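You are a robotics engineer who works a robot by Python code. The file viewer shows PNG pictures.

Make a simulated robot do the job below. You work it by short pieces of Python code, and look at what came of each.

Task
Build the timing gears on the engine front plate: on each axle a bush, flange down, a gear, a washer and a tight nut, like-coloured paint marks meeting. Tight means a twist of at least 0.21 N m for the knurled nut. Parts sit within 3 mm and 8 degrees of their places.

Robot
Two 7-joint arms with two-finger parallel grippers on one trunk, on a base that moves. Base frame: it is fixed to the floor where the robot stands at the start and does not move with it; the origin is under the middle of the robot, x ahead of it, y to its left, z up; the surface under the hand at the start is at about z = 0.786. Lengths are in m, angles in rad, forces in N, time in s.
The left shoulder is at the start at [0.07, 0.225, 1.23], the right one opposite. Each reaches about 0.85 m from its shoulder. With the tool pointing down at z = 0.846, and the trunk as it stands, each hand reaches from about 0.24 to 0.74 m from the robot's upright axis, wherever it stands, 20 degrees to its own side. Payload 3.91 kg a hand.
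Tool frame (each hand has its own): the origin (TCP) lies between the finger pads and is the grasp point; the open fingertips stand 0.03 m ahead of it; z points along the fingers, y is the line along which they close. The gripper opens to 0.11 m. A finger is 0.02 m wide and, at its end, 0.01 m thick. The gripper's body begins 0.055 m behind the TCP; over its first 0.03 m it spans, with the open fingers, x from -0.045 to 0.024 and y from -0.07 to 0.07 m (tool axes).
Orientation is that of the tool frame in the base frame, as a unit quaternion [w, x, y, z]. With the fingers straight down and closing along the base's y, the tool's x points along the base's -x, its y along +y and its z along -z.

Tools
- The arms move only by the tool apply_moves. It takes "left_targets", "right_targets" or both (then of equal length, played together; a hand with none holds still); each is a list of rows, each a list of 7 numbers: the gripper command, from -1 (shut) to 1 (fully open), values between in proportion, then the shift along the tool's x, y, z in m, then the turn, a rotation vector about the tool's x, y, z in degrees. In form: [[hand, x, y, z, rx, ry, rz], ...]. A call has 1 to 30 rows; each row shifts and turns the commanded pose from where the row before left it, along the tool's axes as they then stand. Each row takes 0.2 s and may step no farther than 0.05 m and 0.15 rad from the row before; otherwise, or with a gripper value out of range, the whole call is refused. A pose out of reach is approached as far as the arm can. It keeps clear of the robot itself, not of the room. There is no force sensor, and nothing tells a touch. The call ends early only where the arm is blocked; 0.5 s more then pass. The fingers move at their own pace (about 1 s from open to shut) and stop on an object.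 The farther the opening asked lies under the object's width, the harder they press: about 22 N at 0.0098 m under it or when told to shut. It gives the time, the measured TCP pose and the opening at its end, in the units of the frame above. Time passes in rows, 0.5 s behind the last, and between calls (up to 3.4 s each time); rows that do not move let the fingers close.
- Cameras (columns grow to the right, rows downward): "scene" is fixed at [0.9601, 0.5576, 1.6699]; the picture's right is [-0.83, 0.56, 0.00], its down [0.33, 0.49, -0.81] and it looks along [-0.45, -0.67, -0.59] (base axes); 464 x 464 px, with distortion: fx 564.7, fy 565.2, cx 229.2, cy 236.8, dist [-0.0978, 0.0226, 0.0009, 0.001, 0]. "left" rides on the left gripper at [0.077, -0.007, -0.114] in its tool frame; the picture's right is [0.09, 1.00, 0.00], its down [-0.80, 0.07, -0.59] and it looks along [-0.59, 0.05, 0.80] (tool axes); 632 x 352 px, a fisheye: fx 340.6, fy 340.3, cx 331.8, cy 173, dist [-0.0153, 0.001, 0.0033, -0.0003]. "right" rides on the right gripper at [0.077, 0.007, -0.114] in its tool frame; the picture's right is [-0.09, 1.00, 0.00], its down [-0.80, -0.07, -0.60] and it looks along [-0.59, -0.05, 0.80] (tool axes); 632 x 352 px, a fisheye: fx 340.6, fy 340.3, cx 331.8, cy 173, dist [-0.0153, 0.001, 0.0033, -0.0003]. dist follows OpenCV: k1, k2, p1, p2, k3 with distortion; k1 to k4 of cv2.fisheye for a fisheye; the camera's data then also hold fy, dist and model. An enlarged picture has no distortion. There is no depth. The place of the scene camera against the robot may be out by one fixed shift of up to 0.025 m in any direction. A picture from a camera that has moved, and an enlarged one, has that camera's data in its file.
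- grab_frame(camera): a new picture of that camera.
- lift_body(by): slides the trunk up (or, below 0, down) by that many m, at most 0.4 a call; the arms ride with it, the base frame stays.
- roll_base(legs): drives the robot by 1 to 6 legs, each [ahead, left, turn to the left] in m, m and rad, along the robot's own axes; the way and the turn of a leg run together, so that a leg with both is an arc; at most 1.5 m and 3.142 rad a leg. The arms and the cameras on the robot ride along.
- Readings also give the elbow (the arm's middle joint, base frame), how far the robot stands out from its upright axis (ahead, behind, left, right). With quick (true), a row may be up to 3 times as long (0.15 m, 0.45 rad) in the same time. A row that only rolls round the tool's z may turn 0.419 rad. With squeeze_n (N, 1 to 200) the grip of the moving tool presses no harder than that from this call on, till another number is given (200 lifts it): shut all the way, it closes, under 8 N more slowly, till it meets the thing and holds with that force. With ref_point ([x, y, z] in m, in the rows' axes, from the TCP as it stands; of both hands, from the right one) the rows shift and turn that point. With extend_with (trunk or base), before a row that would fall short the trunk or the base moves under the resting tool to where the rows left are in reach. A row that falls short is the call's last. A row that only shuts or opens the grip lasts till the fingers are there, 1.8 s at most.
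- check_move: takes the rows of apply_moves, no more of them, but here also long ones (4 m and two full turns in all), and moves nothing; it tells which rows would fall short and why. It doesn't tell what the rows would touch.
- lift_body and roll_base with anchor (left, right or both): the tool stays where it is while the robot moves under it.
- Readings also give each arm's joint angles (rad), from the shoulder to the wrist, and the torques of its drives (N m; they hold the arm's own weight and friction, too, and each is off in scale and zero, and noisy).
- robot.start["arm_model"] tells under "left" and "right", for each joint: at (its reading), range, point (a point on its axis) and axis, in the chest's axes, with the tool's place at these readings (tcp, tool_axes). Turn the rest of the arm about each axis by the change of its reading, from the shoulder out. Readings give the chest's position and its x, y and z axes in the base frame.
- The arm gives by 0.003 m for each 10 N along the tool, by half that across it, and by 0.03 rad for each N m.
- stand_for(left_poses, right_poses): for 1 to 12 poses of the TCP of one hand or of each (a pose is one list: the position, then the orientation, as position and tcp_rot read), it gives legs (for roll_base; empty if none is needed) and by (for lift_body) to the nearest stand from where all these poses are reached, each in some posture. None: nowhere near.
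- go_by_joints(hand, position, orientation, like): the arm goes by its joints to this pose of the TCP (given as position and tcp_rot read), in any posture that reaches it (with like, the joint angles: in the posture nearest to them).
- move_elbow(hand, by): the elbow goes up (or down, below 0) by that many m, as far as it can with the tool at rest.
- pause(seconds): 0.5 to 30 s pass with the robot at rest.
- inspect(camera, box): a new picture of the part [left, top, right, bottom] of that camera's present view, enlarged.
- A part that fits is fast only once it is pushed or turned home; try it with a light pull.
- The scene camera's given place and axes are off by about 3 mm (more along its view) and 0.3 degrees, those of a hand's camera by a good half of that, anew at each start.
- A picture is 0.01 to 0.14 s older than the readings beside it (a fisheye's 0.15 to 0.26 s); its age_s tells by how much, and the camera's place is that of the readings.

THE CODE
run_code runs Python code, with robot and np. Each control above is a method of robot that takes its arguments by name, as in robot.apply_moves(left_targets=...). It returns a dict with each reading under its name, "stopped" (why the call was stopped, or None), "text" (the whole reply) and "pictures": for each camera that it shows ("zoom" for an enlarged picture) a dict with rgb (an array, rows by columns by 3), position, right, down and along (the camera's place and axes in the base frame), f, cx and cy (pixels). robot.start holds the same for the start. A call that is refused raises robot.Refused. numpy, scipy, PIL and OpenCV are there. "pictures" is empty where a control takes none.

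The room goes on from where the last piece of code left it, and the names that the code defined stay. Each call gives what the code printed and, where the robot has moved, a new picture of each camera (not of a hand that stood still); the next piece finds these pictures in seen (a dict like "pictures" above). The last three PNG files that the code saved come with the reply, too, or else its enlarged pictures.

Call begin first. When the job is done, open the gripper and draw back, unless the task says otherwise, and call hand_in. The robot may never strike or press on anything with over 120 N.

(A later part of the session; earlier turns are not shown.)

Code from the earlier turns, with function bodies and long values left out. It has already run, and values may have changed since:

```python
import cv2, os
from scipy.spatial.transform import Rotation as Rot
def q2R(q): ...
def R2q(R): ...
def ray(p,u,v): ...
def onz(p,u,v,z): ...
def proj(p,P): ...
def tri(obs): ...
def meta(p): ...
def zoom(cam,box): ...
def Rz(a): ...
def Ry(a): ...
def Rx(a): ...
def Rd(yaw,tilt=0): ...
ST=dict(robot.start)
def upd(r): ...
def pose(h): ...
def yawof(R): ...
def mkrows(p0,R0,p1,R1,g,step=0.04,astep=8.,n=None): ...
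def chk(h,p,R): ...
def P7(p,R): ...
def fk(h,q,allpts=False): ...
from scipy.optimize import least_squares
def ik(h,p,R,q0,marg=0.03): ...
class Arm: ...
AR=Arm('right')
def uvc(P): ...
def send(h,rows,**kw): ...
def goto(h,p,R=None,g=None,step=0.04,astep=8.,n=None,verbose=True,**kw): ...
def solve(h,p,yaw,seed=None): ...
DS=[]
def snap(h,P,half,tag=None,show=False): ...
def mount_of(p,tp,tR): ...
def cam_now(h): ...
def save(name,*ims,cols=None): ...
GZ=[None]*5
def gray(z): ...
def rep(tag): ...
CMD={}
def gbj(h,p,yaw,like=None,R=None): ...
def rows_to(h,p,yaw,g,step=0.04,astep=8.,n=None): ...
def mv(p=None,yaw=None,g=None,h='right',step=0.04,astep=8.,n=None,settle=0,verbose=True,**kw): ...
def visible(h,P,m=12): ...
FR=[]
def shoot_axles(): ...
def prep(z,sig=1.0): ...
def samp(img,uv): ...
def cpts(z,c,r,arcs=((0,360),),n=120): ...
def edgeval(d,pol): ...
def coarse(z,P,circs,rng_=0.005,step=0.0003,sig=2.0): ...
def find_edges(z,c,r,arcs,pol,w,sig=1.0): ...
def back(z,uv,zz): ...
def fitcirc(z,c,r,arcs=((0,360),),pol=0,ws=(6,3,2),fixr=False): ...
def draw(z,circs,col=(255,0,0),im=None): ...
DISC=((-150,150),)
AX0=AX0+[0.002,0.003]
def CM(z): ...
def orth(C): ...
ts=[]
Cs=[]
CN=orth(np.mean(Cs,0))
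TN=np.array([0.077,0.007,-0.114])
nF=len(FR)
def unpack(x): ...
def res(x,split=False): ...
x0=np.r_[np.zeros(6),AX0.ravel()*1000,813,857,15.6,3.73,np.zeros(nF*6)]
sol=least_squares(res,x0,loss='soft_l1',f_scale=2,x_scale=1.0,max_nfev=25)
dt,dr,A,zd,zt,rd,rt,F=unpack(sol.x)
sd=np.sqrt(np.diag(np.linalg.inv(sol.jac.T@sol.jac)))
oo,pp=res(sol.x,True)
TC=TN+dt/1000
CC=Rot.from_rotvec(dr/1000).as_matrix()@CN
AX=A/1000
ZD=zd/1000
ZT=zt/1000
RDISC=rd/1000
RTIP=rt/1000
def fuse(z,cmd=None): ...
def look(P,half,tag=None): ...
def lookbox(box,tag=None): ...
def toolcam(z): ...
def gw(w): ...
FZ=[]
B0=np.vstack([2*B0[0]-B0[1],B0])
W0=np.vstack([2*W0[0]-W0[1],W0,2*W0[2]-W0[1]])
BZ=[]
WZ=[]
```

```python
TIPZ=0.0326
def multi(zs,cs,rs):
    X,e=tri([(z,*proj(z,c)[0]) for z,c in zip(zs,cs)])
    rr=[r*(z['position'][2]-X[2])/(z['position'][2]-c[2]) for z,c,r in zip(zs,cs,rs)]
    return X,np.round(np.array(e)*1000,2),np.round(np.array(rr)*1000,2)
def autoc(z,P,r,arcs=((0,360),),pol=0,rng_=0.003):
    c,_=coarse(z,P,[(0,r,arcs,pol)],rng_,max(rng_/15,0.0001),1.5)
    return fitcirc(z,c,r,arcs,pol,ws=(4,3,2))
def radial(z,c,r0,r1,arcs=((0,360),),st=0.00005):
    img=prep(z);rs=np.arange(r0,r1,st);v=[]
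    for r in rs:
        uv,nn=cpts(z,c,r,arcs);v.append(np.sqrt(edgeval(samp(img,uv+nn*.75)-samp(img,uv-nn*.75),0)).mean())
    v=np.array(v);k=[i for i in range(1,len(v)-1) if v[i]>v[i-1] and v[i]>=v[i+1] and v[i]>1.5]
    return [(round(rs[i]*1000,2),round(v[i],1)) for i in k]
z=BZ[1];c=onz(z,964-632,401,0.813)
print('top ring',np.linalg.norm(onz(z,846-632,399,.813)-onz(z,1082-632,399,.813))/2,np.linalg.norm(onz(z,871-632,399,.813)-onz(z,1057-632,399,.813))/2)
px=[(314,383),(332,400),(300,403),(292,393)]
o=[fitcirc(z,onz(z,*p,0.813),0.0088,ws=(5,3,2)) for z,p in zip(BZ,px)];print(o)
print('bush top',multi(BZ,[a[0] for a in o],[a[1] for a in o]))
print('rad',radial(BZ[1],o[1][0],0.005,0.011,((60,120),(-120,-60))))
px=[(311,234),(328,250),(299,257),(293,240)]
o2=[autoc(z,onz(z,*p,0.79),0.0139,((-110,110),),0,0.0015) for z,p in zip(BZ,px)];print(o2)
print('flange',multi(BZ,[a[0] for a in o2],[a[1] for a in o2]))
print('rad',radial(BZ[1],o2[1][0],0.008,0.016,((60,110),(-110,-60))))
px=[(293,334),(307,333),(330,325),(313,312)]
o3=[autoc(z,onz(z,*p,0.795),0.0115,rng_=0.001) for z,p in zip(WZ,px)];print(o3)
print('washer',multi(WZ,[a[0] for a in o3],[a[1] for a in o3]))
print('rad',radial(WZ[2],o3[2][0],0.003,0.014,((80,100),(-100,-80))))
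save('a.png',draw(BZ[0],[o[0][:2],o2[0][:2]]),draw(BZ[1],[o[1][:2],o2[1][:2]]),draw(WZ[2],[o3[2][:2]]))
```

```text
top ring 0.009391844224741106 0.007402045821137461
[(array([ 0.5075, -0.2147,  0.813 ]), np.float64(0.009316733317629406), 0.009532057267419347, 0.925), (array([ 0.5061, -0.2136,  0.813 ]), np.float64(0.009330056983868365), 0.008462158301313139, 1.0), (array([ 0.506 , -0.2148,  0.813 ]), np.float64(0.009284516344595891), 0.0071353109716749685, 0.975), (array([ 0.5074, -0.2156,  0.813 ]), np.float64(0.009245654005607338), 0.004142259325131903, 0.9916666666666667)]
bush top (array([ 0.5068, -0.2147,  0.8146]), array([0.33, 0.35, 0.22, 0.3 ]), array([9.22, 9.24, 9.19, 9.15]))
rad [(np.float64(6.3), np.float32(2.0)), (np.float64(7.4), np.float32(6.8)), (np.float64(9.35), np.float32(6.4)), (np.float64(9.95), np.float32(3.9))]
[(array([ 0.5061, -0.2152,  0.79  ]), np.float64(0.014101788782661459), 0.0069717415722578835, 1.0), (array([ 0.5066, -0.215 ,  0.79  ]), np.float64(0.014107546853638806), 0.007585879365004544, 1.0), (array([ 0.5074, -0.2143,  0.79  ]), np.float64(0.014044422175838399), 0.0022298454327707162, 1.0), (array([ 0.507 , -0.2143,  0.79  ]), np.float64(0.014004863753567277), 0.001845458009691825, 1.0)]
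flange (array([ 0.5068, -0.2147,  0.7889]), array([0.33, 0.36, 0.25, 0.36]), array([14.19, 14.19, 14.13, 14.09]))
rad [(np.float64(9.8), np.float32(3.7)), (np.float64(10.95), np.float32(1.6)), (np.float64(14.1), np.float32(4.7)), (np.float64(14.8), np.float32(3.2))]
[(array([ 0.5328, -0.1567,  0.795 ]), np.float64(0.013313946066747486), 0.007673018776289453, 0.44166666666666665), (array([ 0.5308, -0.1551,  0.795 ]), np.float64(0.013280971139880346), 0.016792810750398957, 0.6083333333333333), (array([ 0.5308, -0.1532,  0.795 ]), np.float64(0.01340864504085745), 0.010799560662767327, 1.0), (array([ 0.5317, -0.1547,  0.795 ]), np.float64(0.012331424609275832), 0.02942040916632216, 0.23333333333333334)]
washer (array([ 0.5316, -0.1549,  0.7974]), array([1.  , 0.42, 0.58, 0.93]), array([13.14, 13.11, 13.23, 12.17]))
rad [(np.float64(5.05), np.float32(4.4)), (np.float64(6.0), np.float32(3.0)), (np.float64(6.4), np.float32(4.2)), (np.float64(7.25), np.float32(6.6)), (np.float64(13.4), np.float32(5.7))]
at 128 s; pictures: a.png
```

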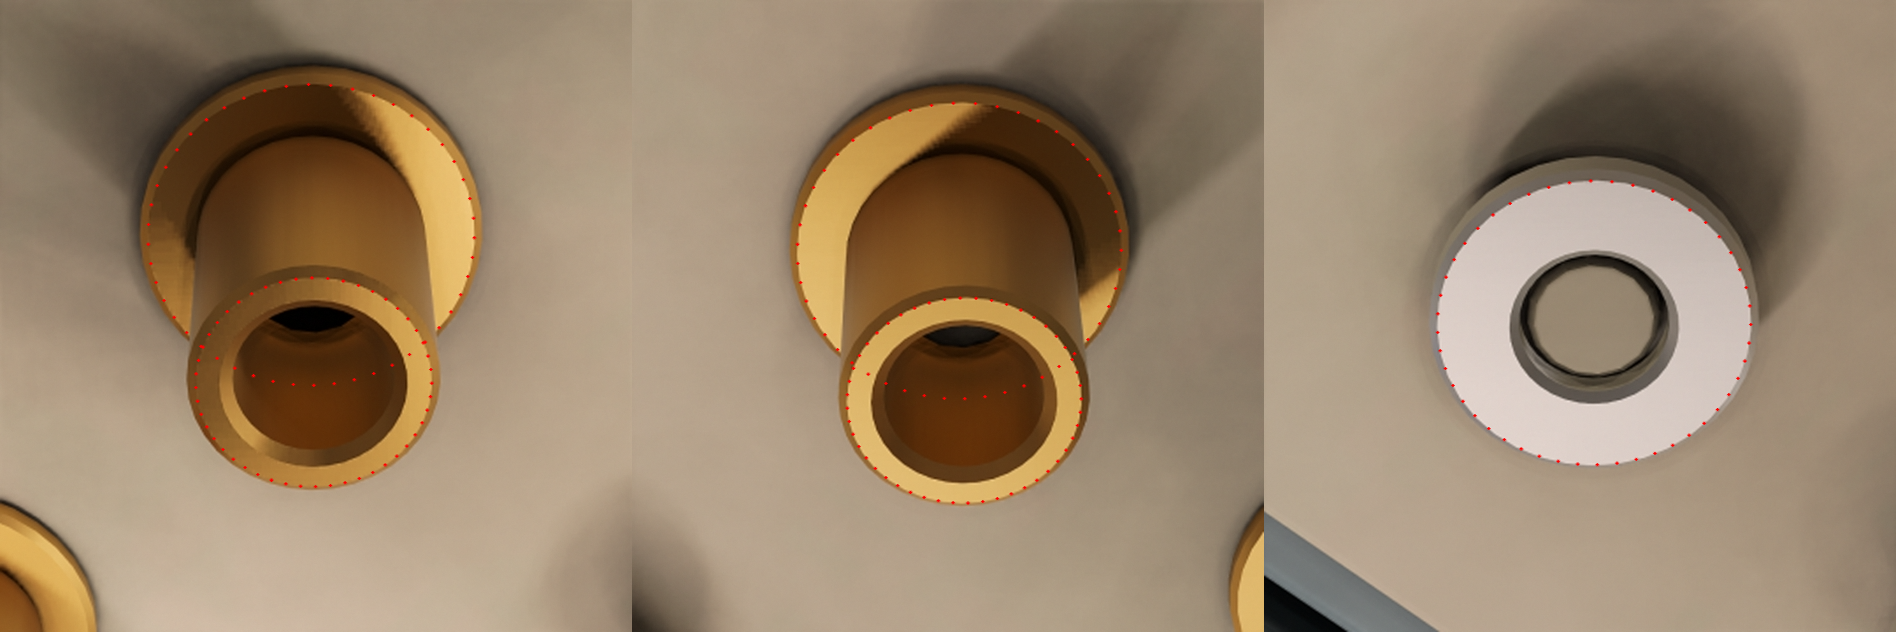

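```python
mv([0.52,-0.33,0.92],0,verbose=False)
def roll(dx,dy):
    r=upd(robot.roll_base(legs=[[dx,dy,0.0]]));print(ST['robot x, y, heading'],ST['right_position'],r.get('stopped'))
    return r
roll(-0.035,0.065)
gbj('right',[0.47,-0.33,0.92],0)
print('elbow',uvc(ST['right_elbow']),ST['right_joint angles'])
for P in ([0.34,-0.417,0.92],[0.37,-0.6,0.9],[0.27,-0.57,0.9],[0.27,-0.57,0.81],[0.63,-0.2,0.82],[0.61,-0.257,0.82],[0.43,-0.11,0.9]):
    q,e=solve('right',P,0,ST['right_joint angles']);Pe=AR.fk(q[None])[3][0,3]+ST['chest position']
    print(P,q.round(2),round(e,4),'elbow v',uvc(Pe)[1].round(3))
mv([0.39,-0.50,0.92],0,settle=0.5);print('elbow',uvc(ST['right_elbow']),ST['right_joint angles'])
zn=lookbox([0,0,330,200]);save('a.png',zn)
```

```text
[0.0254, -0.0376, -0.0] [0.4817, -0.2603, 0.918] None
elbow [ 0.4314 -0.376   1.2617] [1.34, 1.049, -1.663, 1.758, -1.3, -0.168, 2.267]
[0.34, -0.417, 0.92] [ 1.26  1.56 -1.71  2.09 -1.18 -0.22  2.06] 0.0 elbow v -0.472
[0.37, -0.6, 0.9] [ 1.23  1.55 -1.71  1.48 -1.1   0.04  1.51] 0.0 elbow v -0.472
[0.27, -0.57, 0.9] [ 1.19  1.85 -1.79  1.84 -0.98 -0.05  1.53] 0.0 elbow v -0.498
[0.27, -0.57, 0.81] [ 1.01  1.63 -1.91  1.65 -0.67 -0.03  1.57] 0.0 elbow v -0.482
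[0.63, -0.2, 0.82] [ 1.21  0.1  -1.72  0.42 -1.17  0.02  1.92] 0.0 elbow v -0.106
[0.61, -0.257, 0.82] [ 1.22  0.36 -1.7   0.73 -1.16 -0.03  1.96] 0.0 elbow v -0.181
[0.43, -0.11, 0.9] [ 1.3   0.48 -1.71  1.74 -1.35 -0.27  2.82] 0.0 elbow v -0.215
right cmd [ 0.39 -0.5   0.92] yaw 0.0 err mm [ 2.  -0.2  0.6] rot [ 0.    0.   -0.23] w 0.1101 t 135.3
elbow [ 0.3305 -0.4662  1.2931] [1.264, 1.52, -1.644, 1.775, -1.199, -0.091, 1.815]
at 135 s; pictures: scene, right, left, a.png
```

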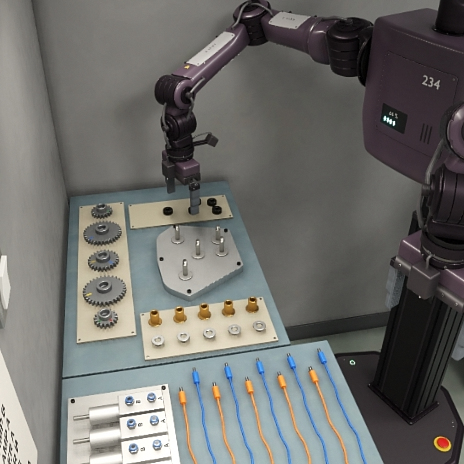

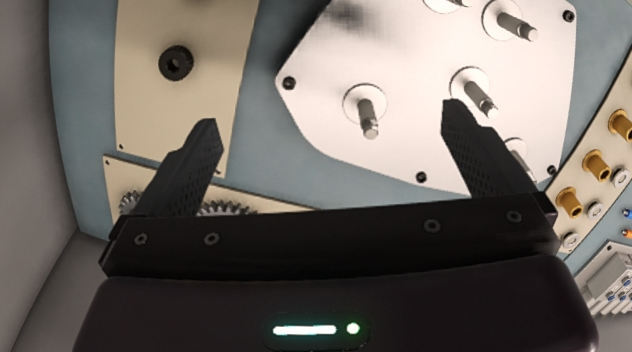

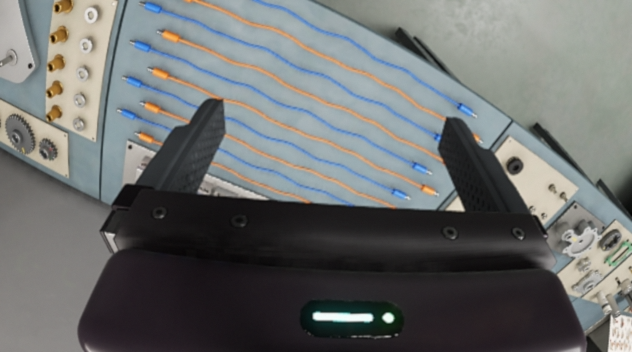

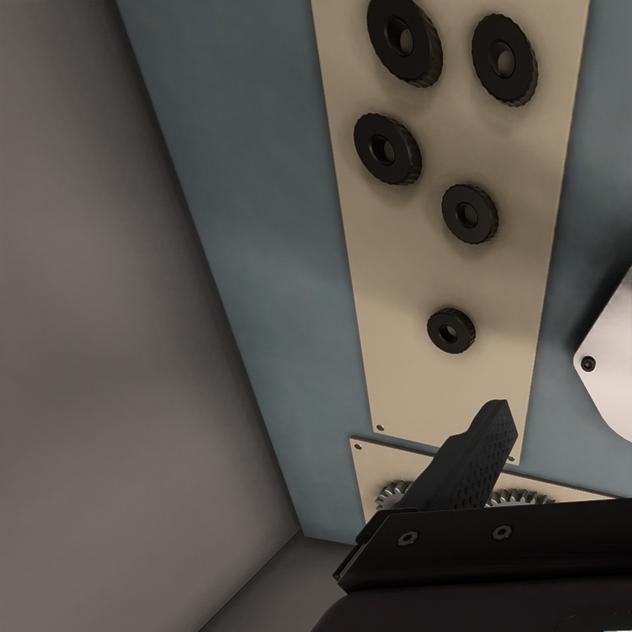

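```python
for uv in [(127,30),(215,275),(303,535),(350,545)]: print('table edge',uvc(onz(zn,*uv,0.782)))
N0=np.array([onz(zn,*uv,0.80) for uv in [(449,331),(467,214),(381,149),(503,60),(399,37)]]);print(N0,[uvc(n)[:2] for n in N0])
NZ=[]
for yaw in (-22,180,248,315):
    a=np.radians(yaw)
    if yaw==180:
        mv([0.43,-0.47,0.92],verbose=False);mv(yaw=180,verbose=False)
    mv([N0[0,0]-0.015*np.cos(a),N0[0,1]-0.015*np.sin(a),0.875],yaw if yaw<300 else 262,settle=0.7) if yaw<300 else None
    if yaw<300: NZ.append(look(N0[0]-[0,0,0.004],0.024));print(ST['right_joint angles'],uvc(ST['right_elbow']))
save('a.png',*[np.clip((z['rgb']/255.)**0.55*255,0,255).astype(np.uint8) for z in NZ])
```

```text
table edge [ 0.4867 -0.5789  0.782 ]
table edge [ 0.5935 -0.5783  0.782 ]
table edge [ 0.8502 -0.5823  0.782 ]
table edge [ 0.8535 -0.538   0.782 ]
[[ 0.3726 -0.6167  0.8   ]
 [ 0.3131 -0.5822  0.8   ]
 [ 0.2835 -0.615   0.8   ]
 [ 0.2595 -0.5452  0.8   ]
 [ 0.2488 -0.5883  0.8   ]] [array([ 0.5787, -0.4292]), array([ 0.5106, -0.4198]), array([ 0.4956, -0.4614]), array([ 0.447, -0.406]), array([ 0.4535, -0.4499])]
right cmd [ 0.3587 -0.6111  0.875 ] yaw -22.0 err mm [ 1.7  0.7 -1.1] rot [ 0.25  0.07 -0.01] w 0.1101 t 137.3
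[1.134, 1.555, -1.693, 1.459, -1.012, 0.056, 1.878] [ 0.3223 -0.4745  1.292 ]
right cmd [ 0.3876 -0.6167  0.875 ] yaw 180.0 err mm [-1.2 -2.8 -1. ] rot [0.   0.23 0.  ] w 0.1101 t 143.1
[1.255, 1.459, -1.805, 1.335, -1.03, 0.087, -1.663] [ 0.3453 -0.4617  1.2825]
right cmd [ 0.3782 -0.6028  0.875 ] yaw 248.0 err mm [-0.3 -0.7 -0.6] rot [ 0.03  0.16 -0.02] w 0.1101 t 146.1
[1.246, 1.496, -1.796, 1.424, -1.021, 0.052, -2.81] [ 0.3358 -0.4674  1.2865]
at 146 s; pictures: scene, right, a.png
```

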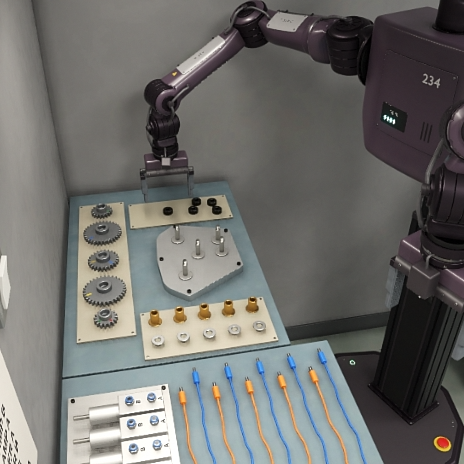

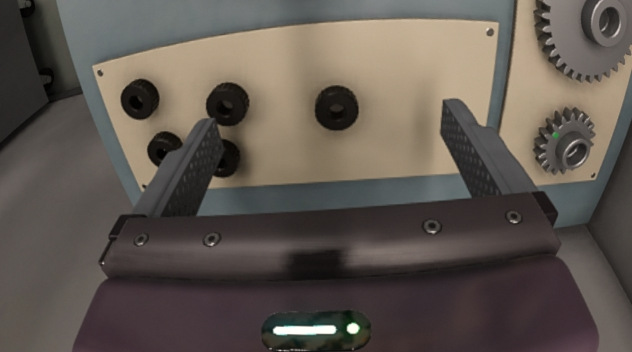

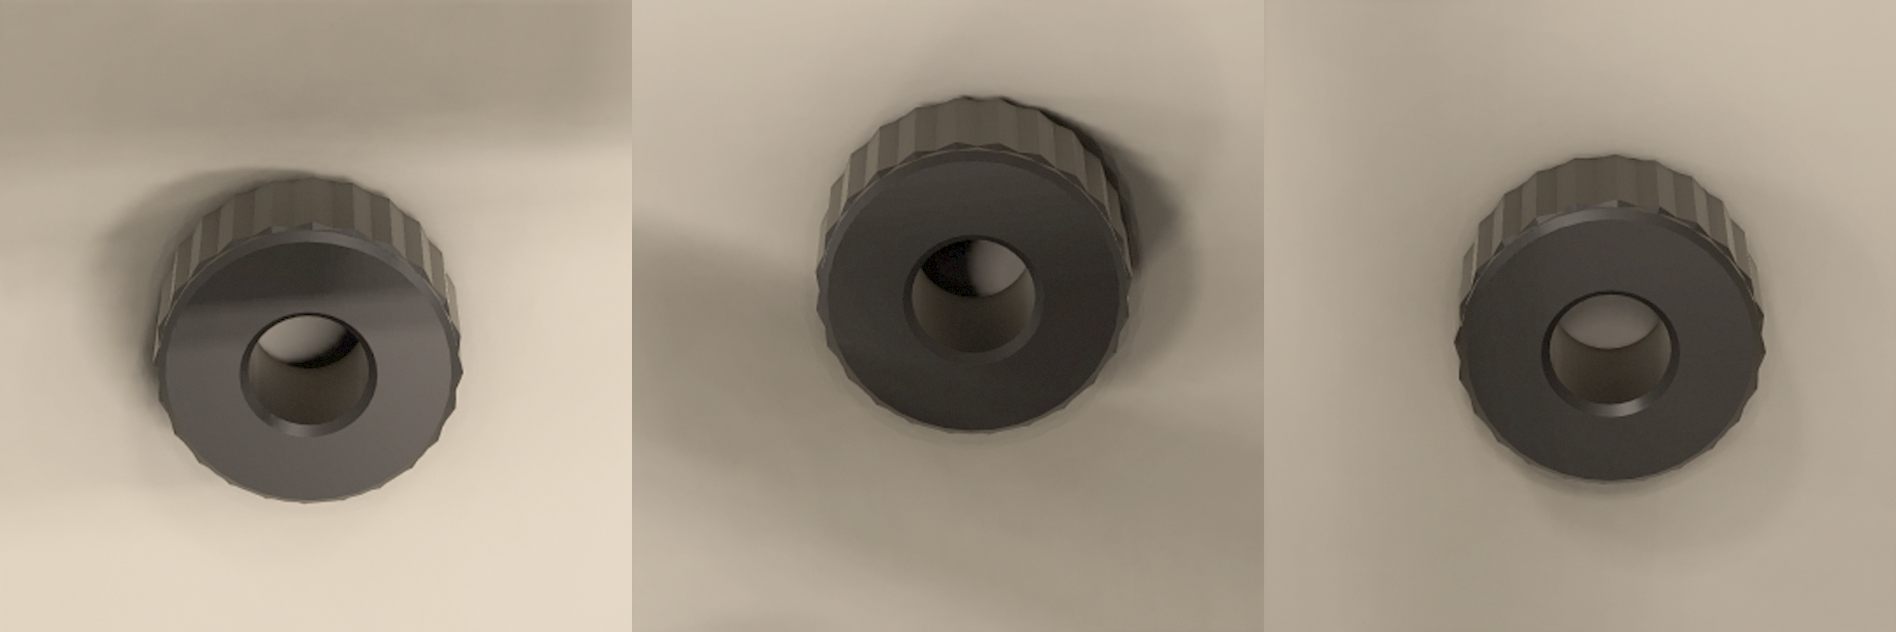

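```python
px=[(308,375),(973-632,298),(1610-1264,353)]
z=NZ[2];print([np.linalg.norm(onz(z,a-1264,353,.8)-onz(z,b-1264,353,.8))/2 for a,b in((1541,1679),(1550,1671),(1465,1755),(1455,1765))])
o=[autoc(z,onz(z,*p,0.80),0.0062,rng_=0.0006) for z,p in zip(NZ,px)];print(o)
print('nut',multi(NZ,[a[0] for a in o],[a[1] for a in o]))
NT,_,_=multi(NZ,[a[0] for a in o],[a[1] for a in o])
c=onz(z,*proj(z,o[2][0])[0],NT[2])
def z_of(z,c,r,u,v,side=1):
    """height at which the near (side=1) or far rim of a circle of radius r about c is seen at row v"""
    e=(z['position']-c)*[1,1,0];e/=np.linalg.norm(e)
    zs=np.arange(c[2]-0.06,c[2]+0.06,0.0001);U=proj(z,np.c_[np.tile(c[:2]+side*r*e[:2],(len(zs),1)),zs])
    return zs[np.abs(U[:,1]-v).argmin()]
print('nut bottom',z_of(z,c,0.014,350,155),'bore bottom',z_of(z,c,0.0055,350,349,-1))
# axle
z=fuse(FR[2]['z'][2]);c,r,_,_=autoc(z,[*AX[2],ZT],RTIP);print(c,r)
im=cv2.resize(z['rgb'][160:480,160:480],(1280,1280),interpolation=cv2.INTER_CUBIC)
im=np.clip((im/255.)**0.6*255,0,255).astype(np.uint8)
for zz,r,col in((ZT,RTIP,(255,0,0)),(ZT-0.001,0.005,(0,255,0)),(ZT-0.013,0.005,(0,0,255)),(ZT-0.014,0.006,(255,0,255)),(ZD,0.006,(0,255,255))):
    uv,_=cpts(z,np.array([c[0],c[1],zz]),r,n=36)
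    for u,v in (uv-160+0.5)*4-0.5: cv2.circle(im,(int(u),int(v)),2,col,-1)
save('a.png',im)
def ortho(z,c,half,n=640):
    g=np.linspace(-half,half,n);X,Y=np.meshgrid(g,-g)
    U=proj(z,np.c_[c[0]+X.ravel(),c[1]+Y.ravel(),np.full(n*n,c[2])]).reshape(n,n,2).astype(np.float32)
    return cv2.remap(z['rgb'],U[...,0],U[...,1],cv2.INTER_LINEAR)
for z in GZ: fuse(z)
hp=[(293,385),(968-632,354),(343,374),(991-632,331),(386,368)]
for i,z in enumerate(GZ):
    c=onz(z,*hp[i],0.81);c,r,m,f=autoc(z,c,0.0112,rng_=0.001)
    print(i,c,r,f,radial(z,c,0.008,0.022,((80,100),(-100,-80))))
```

```text
[np.float64(0.0060518031942068656), np.float64(0.0053063006596703035), np.float64(0.01271755809613829), np.float64(0.013594631198233058)]
[(array([ 0.3753, -0.6191,  0.8   ]), np.float64(0.006089475928887644), 0.0007130823026972877, 0.975), (array([ 0.3758, -0.6191,  0.8   ]), np.float64(0.00604751751393289), 0.048545941412579285, 0.475), (array([ 0.3749, -0.6197,  0.8   ]), np.float64(0.006094451736266002), 0.002110623265513034, 0.9583333333333334)]
nut (array([ 0.3753, -0.6193,  0.8001]), array([0.17, 0.45, 0.54]), array([6.09, 6.05, 6.09]))
nut bottom 0.7895606767929397 bore bottom 0.7879606767929399
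[ 0.414  -0.3937  0.8471] 0.003927768011720908
0 [ 0.5309 -0.7225  0.81  ] 0.011092818757732815 0.9583333333333334 [(np.float64(8.15), np.float32(2.5)), (np.float64(8.4), np.float32(2.4)), (np.float64(8.75), np.float32(2.1)), (np.float64(9.0), np.float32(1.8)), (np.float64(10.25), np.float32(2.7)), (np.float64(11.1), np.float32(2.4)), (np.float64(13.65), np.float32(2.5)), (np.float64(14.3), np.float32(3.3)), (np.float64(15.8), np.float32(2.0)), (np.float64(16.5), np.float32(1.8))]
1 [ 0.5722 -0.6259  0.81  ] 0.011085419507117892 0.9666666666666667 [(np.float64(8.2), np.float32(2.8)), (np.float64(8.4), np.float32(2.8)), (np.float64(8.7), np.float32(2.5)), (np.float64(9.0), np.float32(2.1)), (np.float64(9.3), np.float32(1.5)), (np.float64(10.2), np.float32(2.4)), (np.float64(11.1), np.float32(2.4)), (np.float64(17.15), np.float32(2.6)), (np.float64(17.75), np.float32(2.9)), (np.float64(20.1), np.float32(2.1)), (np.float64(21.25), np.float32(2.1))]
2 [ 0.6187 -0.5151  0.81  ] 0.01114014325698 0.975 [(np.float64(8.05), np.float32(2.7)), (np.float64(8.3), np.float32(2.9)), (np.float64(8.55), np.float32(2.8)), (np.float64(8.8), np.float32(2.3)), (np.float64(9.1), np.float32(2.0)), (np.float64(10.25), np.float32(2.1)), (np.float64(11.15), np.float32(3.0)), (np.float64(17.2), np.float32(3.1)), (np.float64(17.85), np.float32(4.6)), (np.float64(19.45), np.float32(2.1)), (np.float64(19.65), np.float32(2.2)), (np.float64(20.45), np.float32(2.0))]
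3 [ 0.6623 -0.4082  0.81  ] 0.011111249868203844 0.9916666666666667 [(np.float64(8.3), np.float32(2.5)), (np.float64(8.45), np.float32(2.7)), (np.float64(8.65), np.float32(2.7)), (np.float64(8.9), np.float32(2.4)), (np.float64(9.2), np.float32(1.8)), (np.float64(10.2), np.float32(2.7)), (np.float64(11.1), np.float32(3.4)), (np.float64(17.1), np.float32(2.3)), (np.float64(17.55), np.float32(2.7)), (np.float64(17.8), np.float32(3.1)), (np.float64(20.0), np.float32(1.8)), (np.float64(20.1), np.float32(1.8)), (np.float64(21.15), np.float32(1.9))]
4 [ 0.6982 -0.3213  0.81  ] 0.011105773830787317 0.9833333333333333 [(np.float64(8.1), np.float32(2.6)), (np.float64(8.35), np.float32(2.7)), (np.float64(8.55), np.float32(2.5)), (np.float64(8.9), np.float32(2.2)), (np.float64(9.1), np.float32(1.7)), (np.float64(10.25), np.float32(2.8)), (np.float64(11.1), np.float32(3.3)), (np.float64(13.7), np.float32(3.2)), (np.float64(14.35), np.float32(4.1)), (np.float64(15.65), np.float32(1.9)), (np.float64(16.3), np.float32(1.8)), (np.float64(18.85), np.float32(1.5))]
at 146 s; pictures: a.png
```

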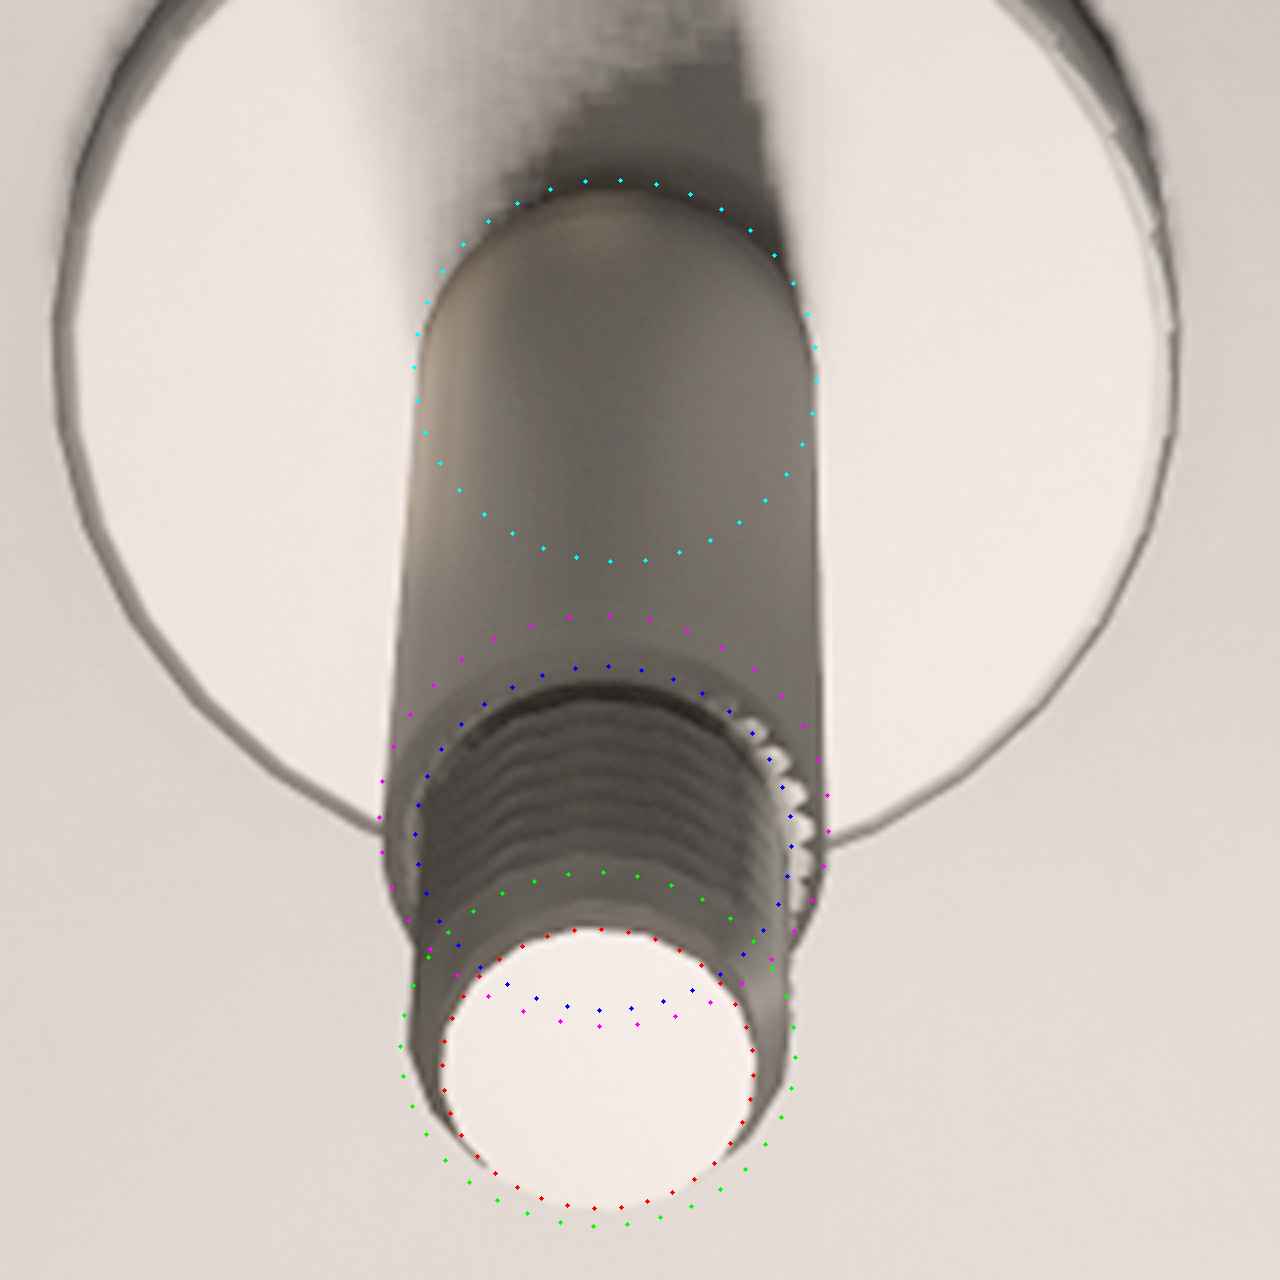

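```python
def circ3(z,c,r,rt): return z['position']+(c-z['position'])*rt/r
def intool(z,P): return z['R'].T@(P-z['p'])
RB=0.0092;RBI=0.0073;RF=0.01415;HB=0.0257
B=np.array([[0.4069,-0.1713,0.8146],[0.4568,-0.193,0.8146],[0.5068,-0.2147,0.8146],[0.5568,-0.2364,0.8146],[0.6067,-0.258,0.8146]])
FULL=((0,360),)
def see_bush(P,rng_=0.003,held=False):
    z=look(np.array(P)-[0,0,0.012],0.024)
    fa=((-60,60),) if held else ((-100,100),)
    ta=((-60,60),(120,240)) if held else FULL
    c,_=coarse(z,P,[(0,RB,ta,0),(0,RBI,FULL,0),(-HB,RF,fa,0)],rng_,0.0002,2.0)
    c1,_=coarse(z,c,[(0,RB,ta,0),(0,RBI,FULL,0)],0.0006,0.00006,1.0)
    a=fitcirc(z,c1,RB,ta,ws=(4,3,2));b=fitcirc(z,c1,RBI,FULL,ws=(4,3,2))
    c2,_=coarse(z,c1-[0,0,HB],[(0,RF,fa,0)],0.0005,0.00005,1.0)
    f=fitcirc(z,c2,RF,fa,ws=(3,2),fixr=held)
    z['ov']=draw(z,[a[:2],b[:2],f[:2]])
    T=circ3(z,a[0],a[1],RB)
    print(' bush top',T,'in tool mm',(intool(z,T)*1000).round(2),'r %.2f %.2f %.2f'%(a[1]*1e3,b[1]*1e3,f[1]*1e3),'q %.2f %.2f %.2f'%(a[3],b[3],f[3]),'flange-top',((f[0]-a[0])[:2]*1000).round(2))
    return z,T
mv([0.42,-0.50,0.92],verbose=False)
mv([0.47,-0.33,0.92],23,verbose=False)
mv([B[2,0],B[2,1],0.88],23,g=gw(0.04),verbose=False)
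mv([B[2,0],B[2,1],0.862],settle=0.7)
z,T=see_bush(B[2])
save('a.png',z['ov'])
```

```text
right cmd [ 0.5068 -0.2147  0.862 ] yaw 23.0 err mm [-0.4 -2.   0.5] rot [-0.11 -0.02 -0.16] w 0.0405 t 156.7
 bush top [ 0.5067 -0.2131  0.8151] in tool mm [-1.44  2.89 47.15] r 9.23 7.33 14.16 q 0.88 0.94 1.00 flange-top [-0.04  0.03]
at 157 s; pictures: scene, right, a.png
```

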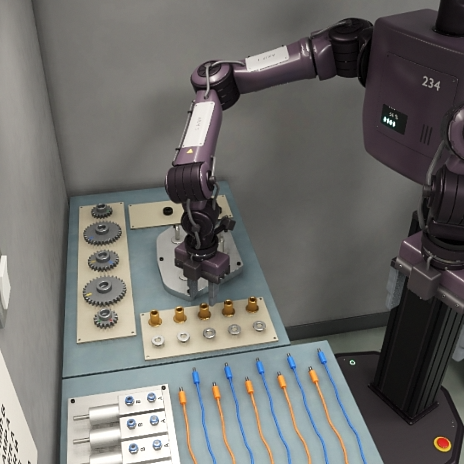

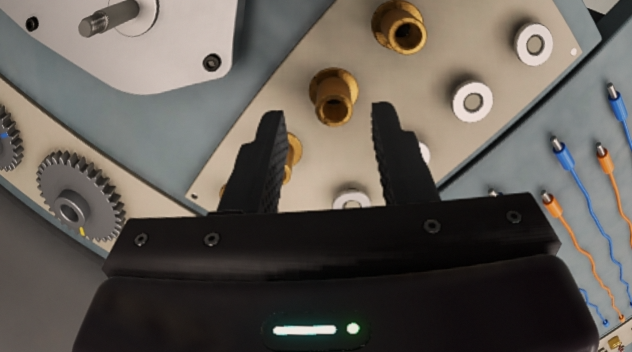

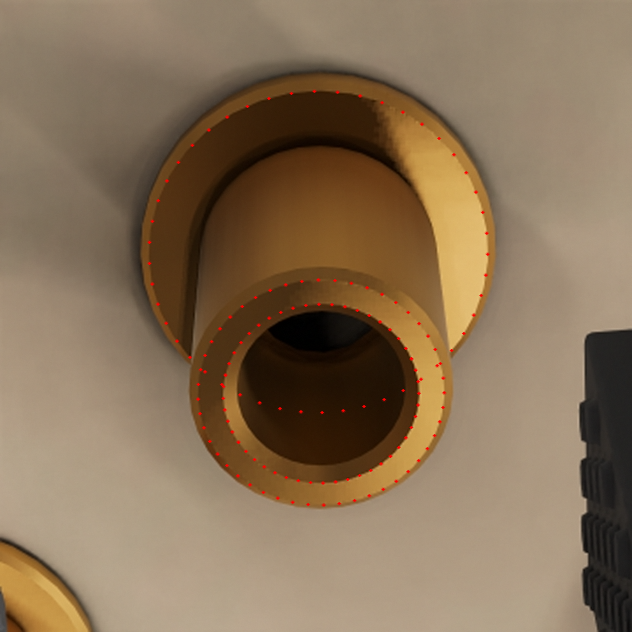

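```python
def corr(z,T,tgt):
    """commanded position that brings world point T to tool point tgt"""
    return CMD['right'][0]+z['R']@(intool(z,T)-np.array(tgt))
p=corr(z,T,[0,0,0.015])
mv([p[0],p[1],0.855],verbose=False);mv(p,step=0.012,settle=0.7)
z,T=see_bush(T)
save('a.png',z['ov'])
```

```text
right cmd [ 0.507  -0.2115  0.8298] yaw 23.0 err mm [ 1.6 -1.6 -0.1] rot [-0.11 -0.02 -0.04] w 0.0405 t 158.9
 bush top [ 0.5065 -0.2143  0.8145] in tool mm [ 1.81 -0.84 15.73] r 9.16 7.28 14.08 q 0.97 0.97 1.00 flange-top [0.04 0.04]
at 159 s; pictures: scene, right, a.png
```

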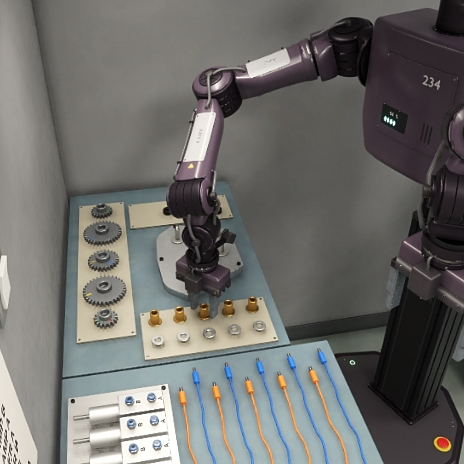

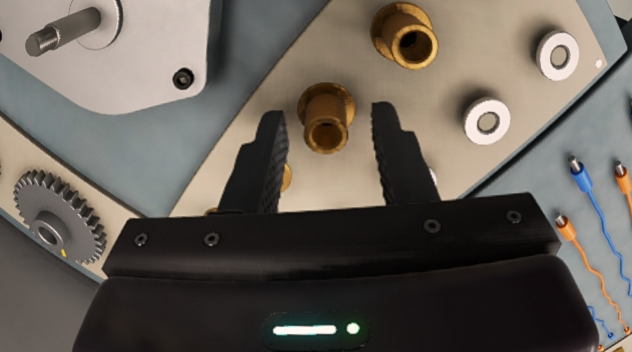

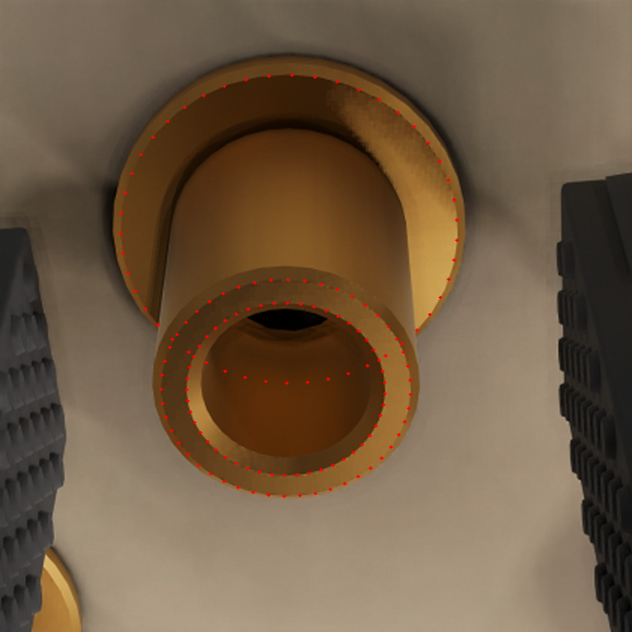

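```python
p=corr(z,T,[0,0,0.015]);p=CMD['right'][0]+0.7*(p-CMD['right'][0])
mv(p,settle=0.5);z,T=see_bush(T)
mv(g=gw(0.024),verbose=False)
mv(g=-1,settle=0.5)
z1,T=see_bush(T,held=True)
Tt=intool(z1,T)
mv(CMD['right'][0]+[0,0,0.04],step=0.015,settle=0.5)
p,R=pose('right');z2,T=see_bush(p+R@Tt,held=True)
save('a.png',z1['ov'],z2['ov'])
```

```text
right cmd [ 0.506  -0.2126  0.8293] yaw 23.0 err mm [ 1.1 -2.3 -0.5] rot [-0.11 -0.02 -0.04] w 0.0405 t 159.7
 bush top [ 0.5066 -0.2148  0.8146] in tool mm [ 0.84 -0.57 14.91] r 9.21 7.32 14.14 q 0.97 0.99 0.97 flange-top [0.01 0.  ]
right cmd [ 0.506  -0.2126  0.8293] yaw 23.0 err mm [ 1.3 -2.4 -0.6] rot [-0.11 -0.02 -0.16] w 0.0187 t 162.1
 bush top [ 0.5062 -0.2141  0.815 ] in tool mm [ 1.11  0.34 14.38] r 9.23 7.33 14.15 q 0.99 0.93 1.00 flange-top [ 0.05 -0.03]
right cmd [ 0.506  -0.2126  0.8693] yaw 23.0 err mm [-0.1 -1.3  0.1] rot [-0.14  0.09 -0.16] w 0.0187 t 163.7
 bush top [ 0.5042 -0.2143  0.8567] in tool mm [ 1.8   0.38 13.09] r 9.32 7.31 14.15 q 0.99 0.94 1.00 flange-top [-0.06 -0.03]
at 164 s; pictures: scene, right, a.png
```

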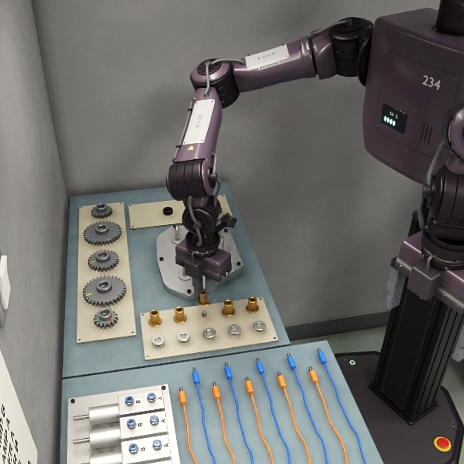

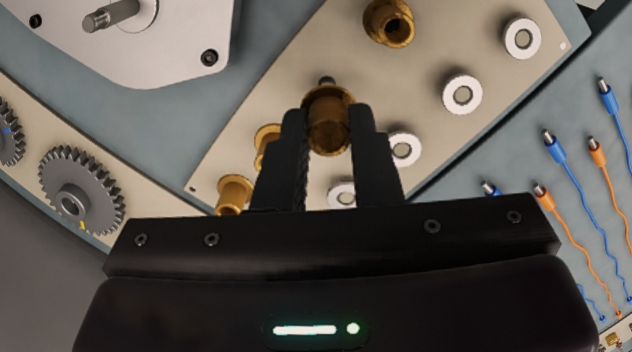

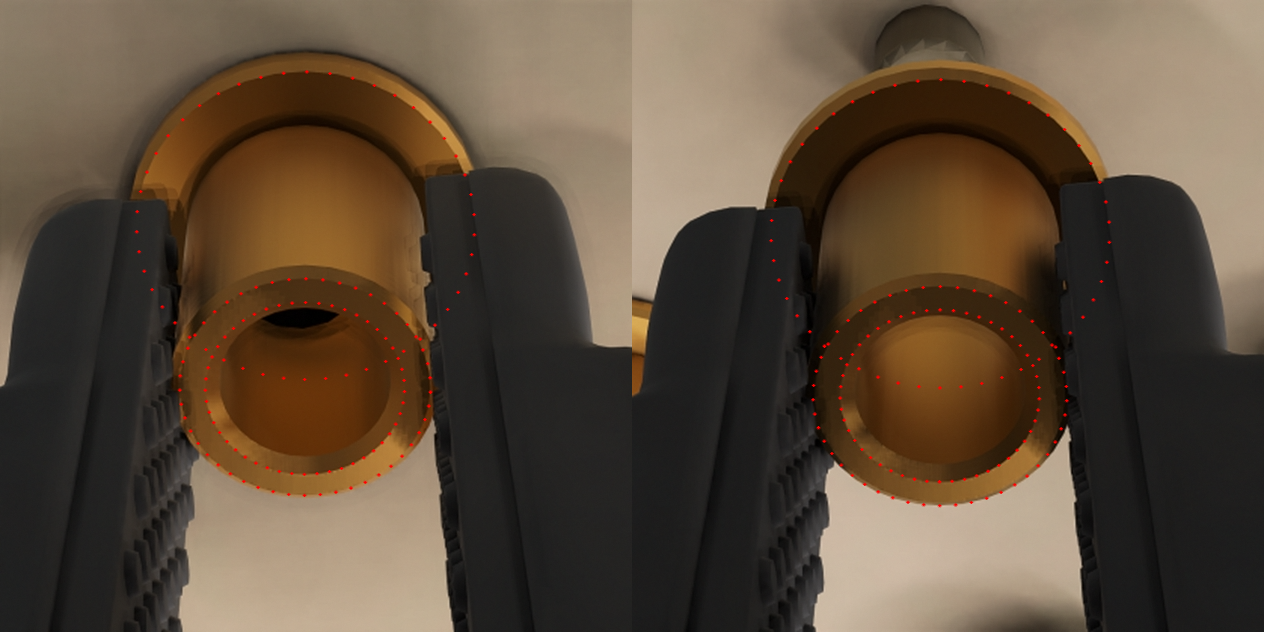

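```python
RBI=0.00731
HELD=np.array([0.0010,0.00035,0.0146])
FEAT={}
for i in range(5):
    FEAT['d%d'%i]=(np.array([*AX[i],ZD]),RDISC,((-140,140),),-1)
    FEAT['t%d'%i]=(np.array([*AX[i],ZT]),RTIP,FULL,0)
def hidden(P,R,p,w,part=None):
    """is world point P hidden by fingers, gripper body or held part (r, z0, z1 in tool frame)?"""
    X=R.T@(np.array(P)-p);d=X-TC
    for zz in np.arange(-0.055,min(TIPZ,X[2]),0.003):
        q=TC+d*(zz-TC[2])/d[2];th=0.011 if zz>0.005 else 0.022
        if abs(q[0])<0.011 and w/2-0.001<abs(q[1])<w/2+th: return True
    q=TC+d*(-0.055-TC[2])/d[2]
    if q[0]<0.027 and abs(q[1])<0.075: return True
    if part:
        for r,z0,z1 in part:
            for zz in (z0,(z0+z1)/2,z1):
                if zz<X[2]:
                    q=TC+d*(zz-TC[2])/d[2]
                    if np.hypot(q[0],q[1])<r+0.0015: return True
    return False
def locate(names=None,part=None,verbose=True,rng_=0.003,maxn=6):
    p,R=pose('right');w=ST['right_gripper_width'];obs=[];cn=cam_now('right');ims=[]
    cand=[]
    for nm in (names or FEAT):
        P,r,arcs,pol=FEAT[nm];uv=proj(cn,P)[0]
        m=r/np.linalg.norm(P-cn['position'])*340
        if not(m+8<uv[0]<624-m and m+4<uv[1]<215): continue
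        a0=np.arctan2(cn['position'][1]-P[1],cn['position'][0]-P[0])
        aa=[a for lo,hi in arcs for a in np.arange(lo,hi,10)]
        ok=[a for a in aa if not hidden(P+r*np.array([np.cos(a0+np.radians(a+5)),np.sin(a0+np.radians(a+5)),0]),R,p,w,part)]
        if len(ok)<(13 if r>0.008 else 30): continue
        cand.append((np.linalg.norm(P-p),nm,tuple((a,a+10) for a in ok)))
    z=None
    for _,nm,arcs in sorted(cand)[:maxn]:
        P,r,_,pol=FEAT[nm]
        z=look(P,r+0.010);DS.pop()
        c,_=coarse(z,P,[(0,r,arcs,pol)],rng_,0.0002,2.0)
        c,_=coarse(z,c,[(0,r,arcs,pol)],0.0004,0.00005,1.0)
        c,rr,m,q=fitcirc(z,c,r,arcs,pol,ws=(4,3),fixr=True)
        ims.append(cv2.resize(draw(z,[(c,r)]),(316,316)))
        if q>0.55: obs.append((nm,P,c,z['position']))
    if not obs: print('no features');return None
    def f(x):
        out=[]
        for nm,P,c,o in obs:
            d=Rot.from_rotvec(x[3:]/1000).apply(c-o);o2=o+x[:3]/1000
            out+=list(((o2+d*(P[2]-o2[2])/d[2]-P)[:2])*1000/0.08)
        return np.array(out)
    pri=lambda x:np.r_[x[:3]/[1.5,1.5,0.6],x[3:]/[1.2,1.2,1.5]]
    s=least_squares(lambda x:np.r_[f(x),pri(x)],np.zeros(6),loss='soft_l1',f_scale=2)
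    Rc=Rot.from_rotvec(s.x[3:]/1000).as_matrix();Rt=Rc@z['R'];pt=z['position']+s.x[:3]/1000-Rt@TC
    if verbose>1: print('  feats',[o[0] for o in obs],'of',len(ims),'res',(f(s.x)*0.08).round(2),'x',s.x.round(2))
    return dict(p=pt,R=Rt,ims=ims,n=len(obs),rms=float(np.sqrt((f(s.x)**2).mean())*0.08))
BP=[(0.010,0.014,0.04),(0.015,0.040,0.043)]
BOT=HELD+[0,0,0.0282]
mv([0.5,-0.22,0.925],verbose=False)
yaw=23
p=np.array([*AX[2],0.925])-(Rd(yaw)@BOT)*[1,1,0]
mv(p,yaw,settle=0.7)
def report(i,pt,part,tag='',verbose=2,names=None):
    L=locate(names,part=part,verbose=verbose);X=L['p']+L['R']@pt;e=(X-[*AX[i],ZT])*1000
    print(tag,'part - axle tip mm',e.round(2),'| true-cmd',((L['p']-CMD['right'][0])*1000).round(2),'n',L['n'],'rms %.2f'%L['rms'],'tilt',(Rot.from_matrix(L['R']@CMD['right'][1].T).as_rotvec()*1000).round(1),ST['clock'])
    return L,e/1000
L,e=report(2,BOT,BP);save('a.png',*L['ims'])
for k in range(6):
    mv(CMD['right'][0]-[0,0,0.005],settle=0.5,verbose=False);L,e=report(2,BOT,BP,'down')
upd(robot.pause(seconds=2));L,e=report(2,BOT,BP,'wait');save('b.png',*L['ims'])
```

```text
right cmd [ 0.4151 -0.3929  0.925 ] yaw 23.0 err mm [ 2.9 -0.6  0.5] rot [-0.02  0.11 -0.16] w 0.0187 t 166.7
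  feats ['t3', 'd2', 'd3'] of 3 res [-0.02 -0.08 -0.01 -0.01  0.03  0.09] x [-0.23 -0.69  0.01 -0.79  0.27 -0.25]
 part - axle tip mm [ 3.03 -1.45 35.47] | true-cmd [ 3.15 -1.49  0.34] n 3 rms 0.05 tilt [ 0.9  3.  -2.7] 166.7
  feats ['t1', 't3', 'd2', 'd3'] of 4 res [-0.02 -0.07 -0.01 -0.1   0.04  0.09 -0.01  0.07] x [-0.12  0.43 -0.28 -1.6   0.6  -0.5 ]
down part - axle tip mm [ 2.72 -1.54 30.55] | true-cmd [ 2.79 -1.52  0.42] n 4 rms 0.06 tilt [-0.4  1.4 -3. ] 167.9
  feats ['t1', 't3', 'd2', 'd3'] of 4 res [-0.01 -0.06 -0.05 -0.08  0.03  0.08  0.02  0.05] x [ 0.37 -0.25  0.08 -1.49  0.61 -0.33]
down part - axle tip mm [ 1.46 -1.35 26.07] | true-cmd [ 1.52 -1.32  0.94] n 4 rms 0.05 tilt [-1.   1.5 -3.5] 169.1
  feats ['t1', 't3', 'd2', 'd3'] of 4 res [ 0.01 -0.06 -0.03 -0.08  0.    0.09  0.01  0.05] x [ 0.46 -0.42  0.03 -1.32  0.28 -0.44]
down part - axle tip mm [ 1.44 -1.7  20.51] | true-cmd [ 1.53 -1.68  0.37] n 4 rms 0.05 tilt [-0.3  2.1 -3.3] 170.7
  feats ['t1', 't3', 'd2', 'd3'] of 4 res [-0.   -0.08 -0.06 -0.07  0.01  0.1   0.05  0.05] x [ 0.56  0.2   0.4  -1.34  0.68 -0.95]
down part - axle tip mm [ 1.44 -1.42 15.47] | true-cmd [ 1.51 -1.41  0.34] n 4 rms 0.06 tilt [-0.3  1.6 -3.3] 171.7
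  feats ['t1', 'd2', 't3', 'd3'] of 4 res [-0.01 -0.07  0.01  0.11 -0.04 -0.07  0.04  0.04] x [ 0.43 -0.27 -0.24 -1.17  0.7  -1.21]
down part - axle tip mm [ 1.   -0.86  9.8 ] | true-cmd [ 1.07 -0.86 -0.33] n 4 rms 0.06 tilt [-0.1  1.5 -3.1] 172.8
  feats ['t1', 'd2', 't3', 'd3'] of 4 res [-0.01 -0.06  0.02  0.09 -0.07 -0.07  0.06  0.05] x [ 0.66 -0.5   0.18 -1.37  0.85 -0.85]
down part - axle tip mm [ 0.78 -1.19  4.93] | true-cmd [ 0.83 -1.17 -0.2 ] n 4 rms 0.06 tilt [-0.7  1.1 -3.5] 173.8
  feats ['t1', 'd2', 't3', 'd3'] of 4 res [-0.01 -0.07  0.02  0.1  -0.08 -0.06  0.06  0.03] x [ 0.64 -0.51  0.19 -1.32  0.94 -0.77]
wait part - axle tip mm [ 0.82 -1.23  4.9 ] | true-cmd [ 0.87 -1.21 -0.23] n 4 rms 0.06 tilt [-0.6  1.2 -3.4] 175.8
at 176 s; pictures: scene, right, a.png, b.png
```

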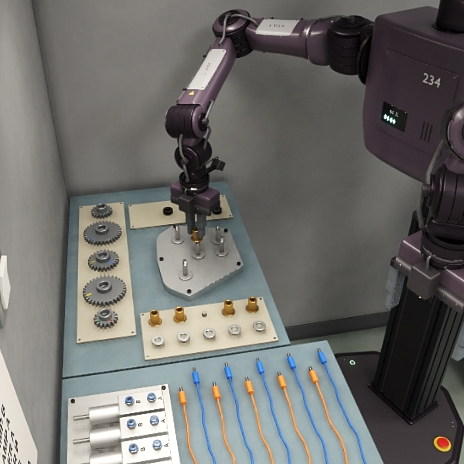

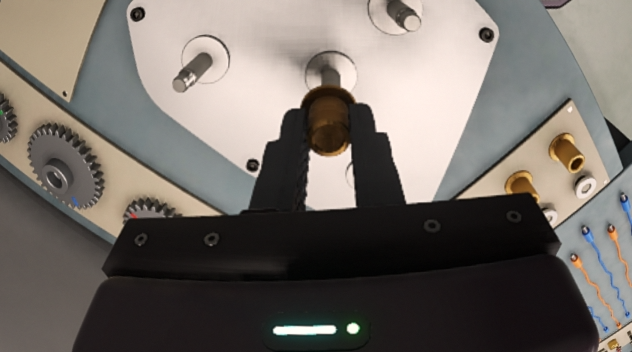

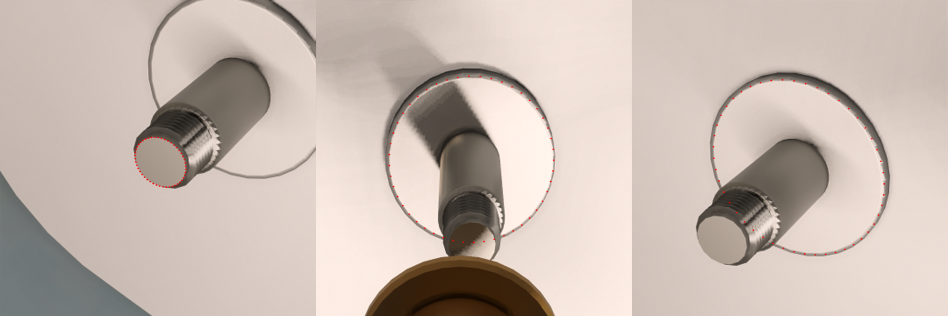

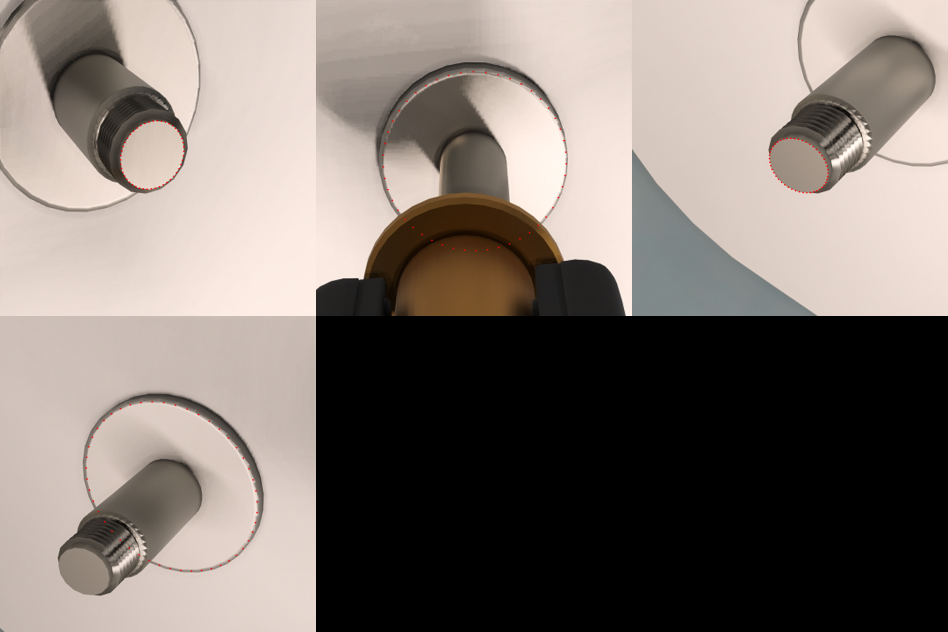

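```python
def descend(i,pt,part,gaps,e=None,gain=0.7,lagmax=0.0025,names=None,verbose=1,tol=0.0002):
    if e is None: L,e=report(i,pt,part,'start',verbose,names)
    for gp in gaps:
        d=np.array([-e[0]*gain,-e[1]*gain,gp-e[2]])
        for k in (0,1):
            if abs(e[k])<tol: d[k]=0
        mv(CMD['right'][0]+d,step=0.004,settle=0.5,verbose=False)
        L,e=report(i,pt,part,'gap %.1f'%(gp*1000),verbose,names)
        if e[2]-gp>lagmax: print('LAG');return L,e,False
    return L,e,True
L,e,ok=descend(2,BOT,BP,[0.002,-0.002,-0.006,-0.010,-0.014,-0.019],e)
z,T=see_bush(L['p']+L['R']@HELD,held=True);save('a.png',z['ov'])
```

```text
gap 2.0 part - axle tip mm [ 0.01 -0.36  1.96] | true-cmd [ 0.65 -1.2  -0.28] n 4 rms 0.06 tilt [-0.6  1.7 -3.3] 176.8
gap -2.0 part - axle tip mm [ 0.62  0.56 -2.29] | true-cmd [ 1.25 -0.55 -0.57] n 4 rms 0.08 tilt [-0.2  1.3 -3.3] 177.9
gap -6.0 part - axle tip mm [ 0.37 -0.03 -5.21] | true-cmd [ 1.45 -0.74  0.22] n 4 rms 0.07 tilt [-0.4  1.6 -3.6] 178.9
gap -10.0 part - axle tip mm [ 0.19 -0.44 -9.79] | true-cmd [ 1.56 -1.15  0.43] n 4 rms 0.05 tilt [-0.4  2.4 -3.3] 180.2
gap -14.0 part - axle tip mm [ -0.37   0.29 -14.3 ] | true-cmd [ 0.94 -0.78  0.14] n 4 rms 0.17 tilt [ 0.9  1.  -3.8] 181.3
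gap -19.0 part - axle tip mm [ -0.84  -0.2  -19.73] | true-cmd [ 0.3  -1.01 -0.6 ] n 4 rms 0.05 tilt [-0.6  2.9 -3.3] 182.5
 bush top [ 0.4137 -0.3934  0.8563] in tool mm [ 1.83  0.36 13.08] r 9.25 7.25 14.15 q 0.96 0.98 1.00 flange-top [0.12 0.08]
at 183 s; pictures: scene, right, a.png
```

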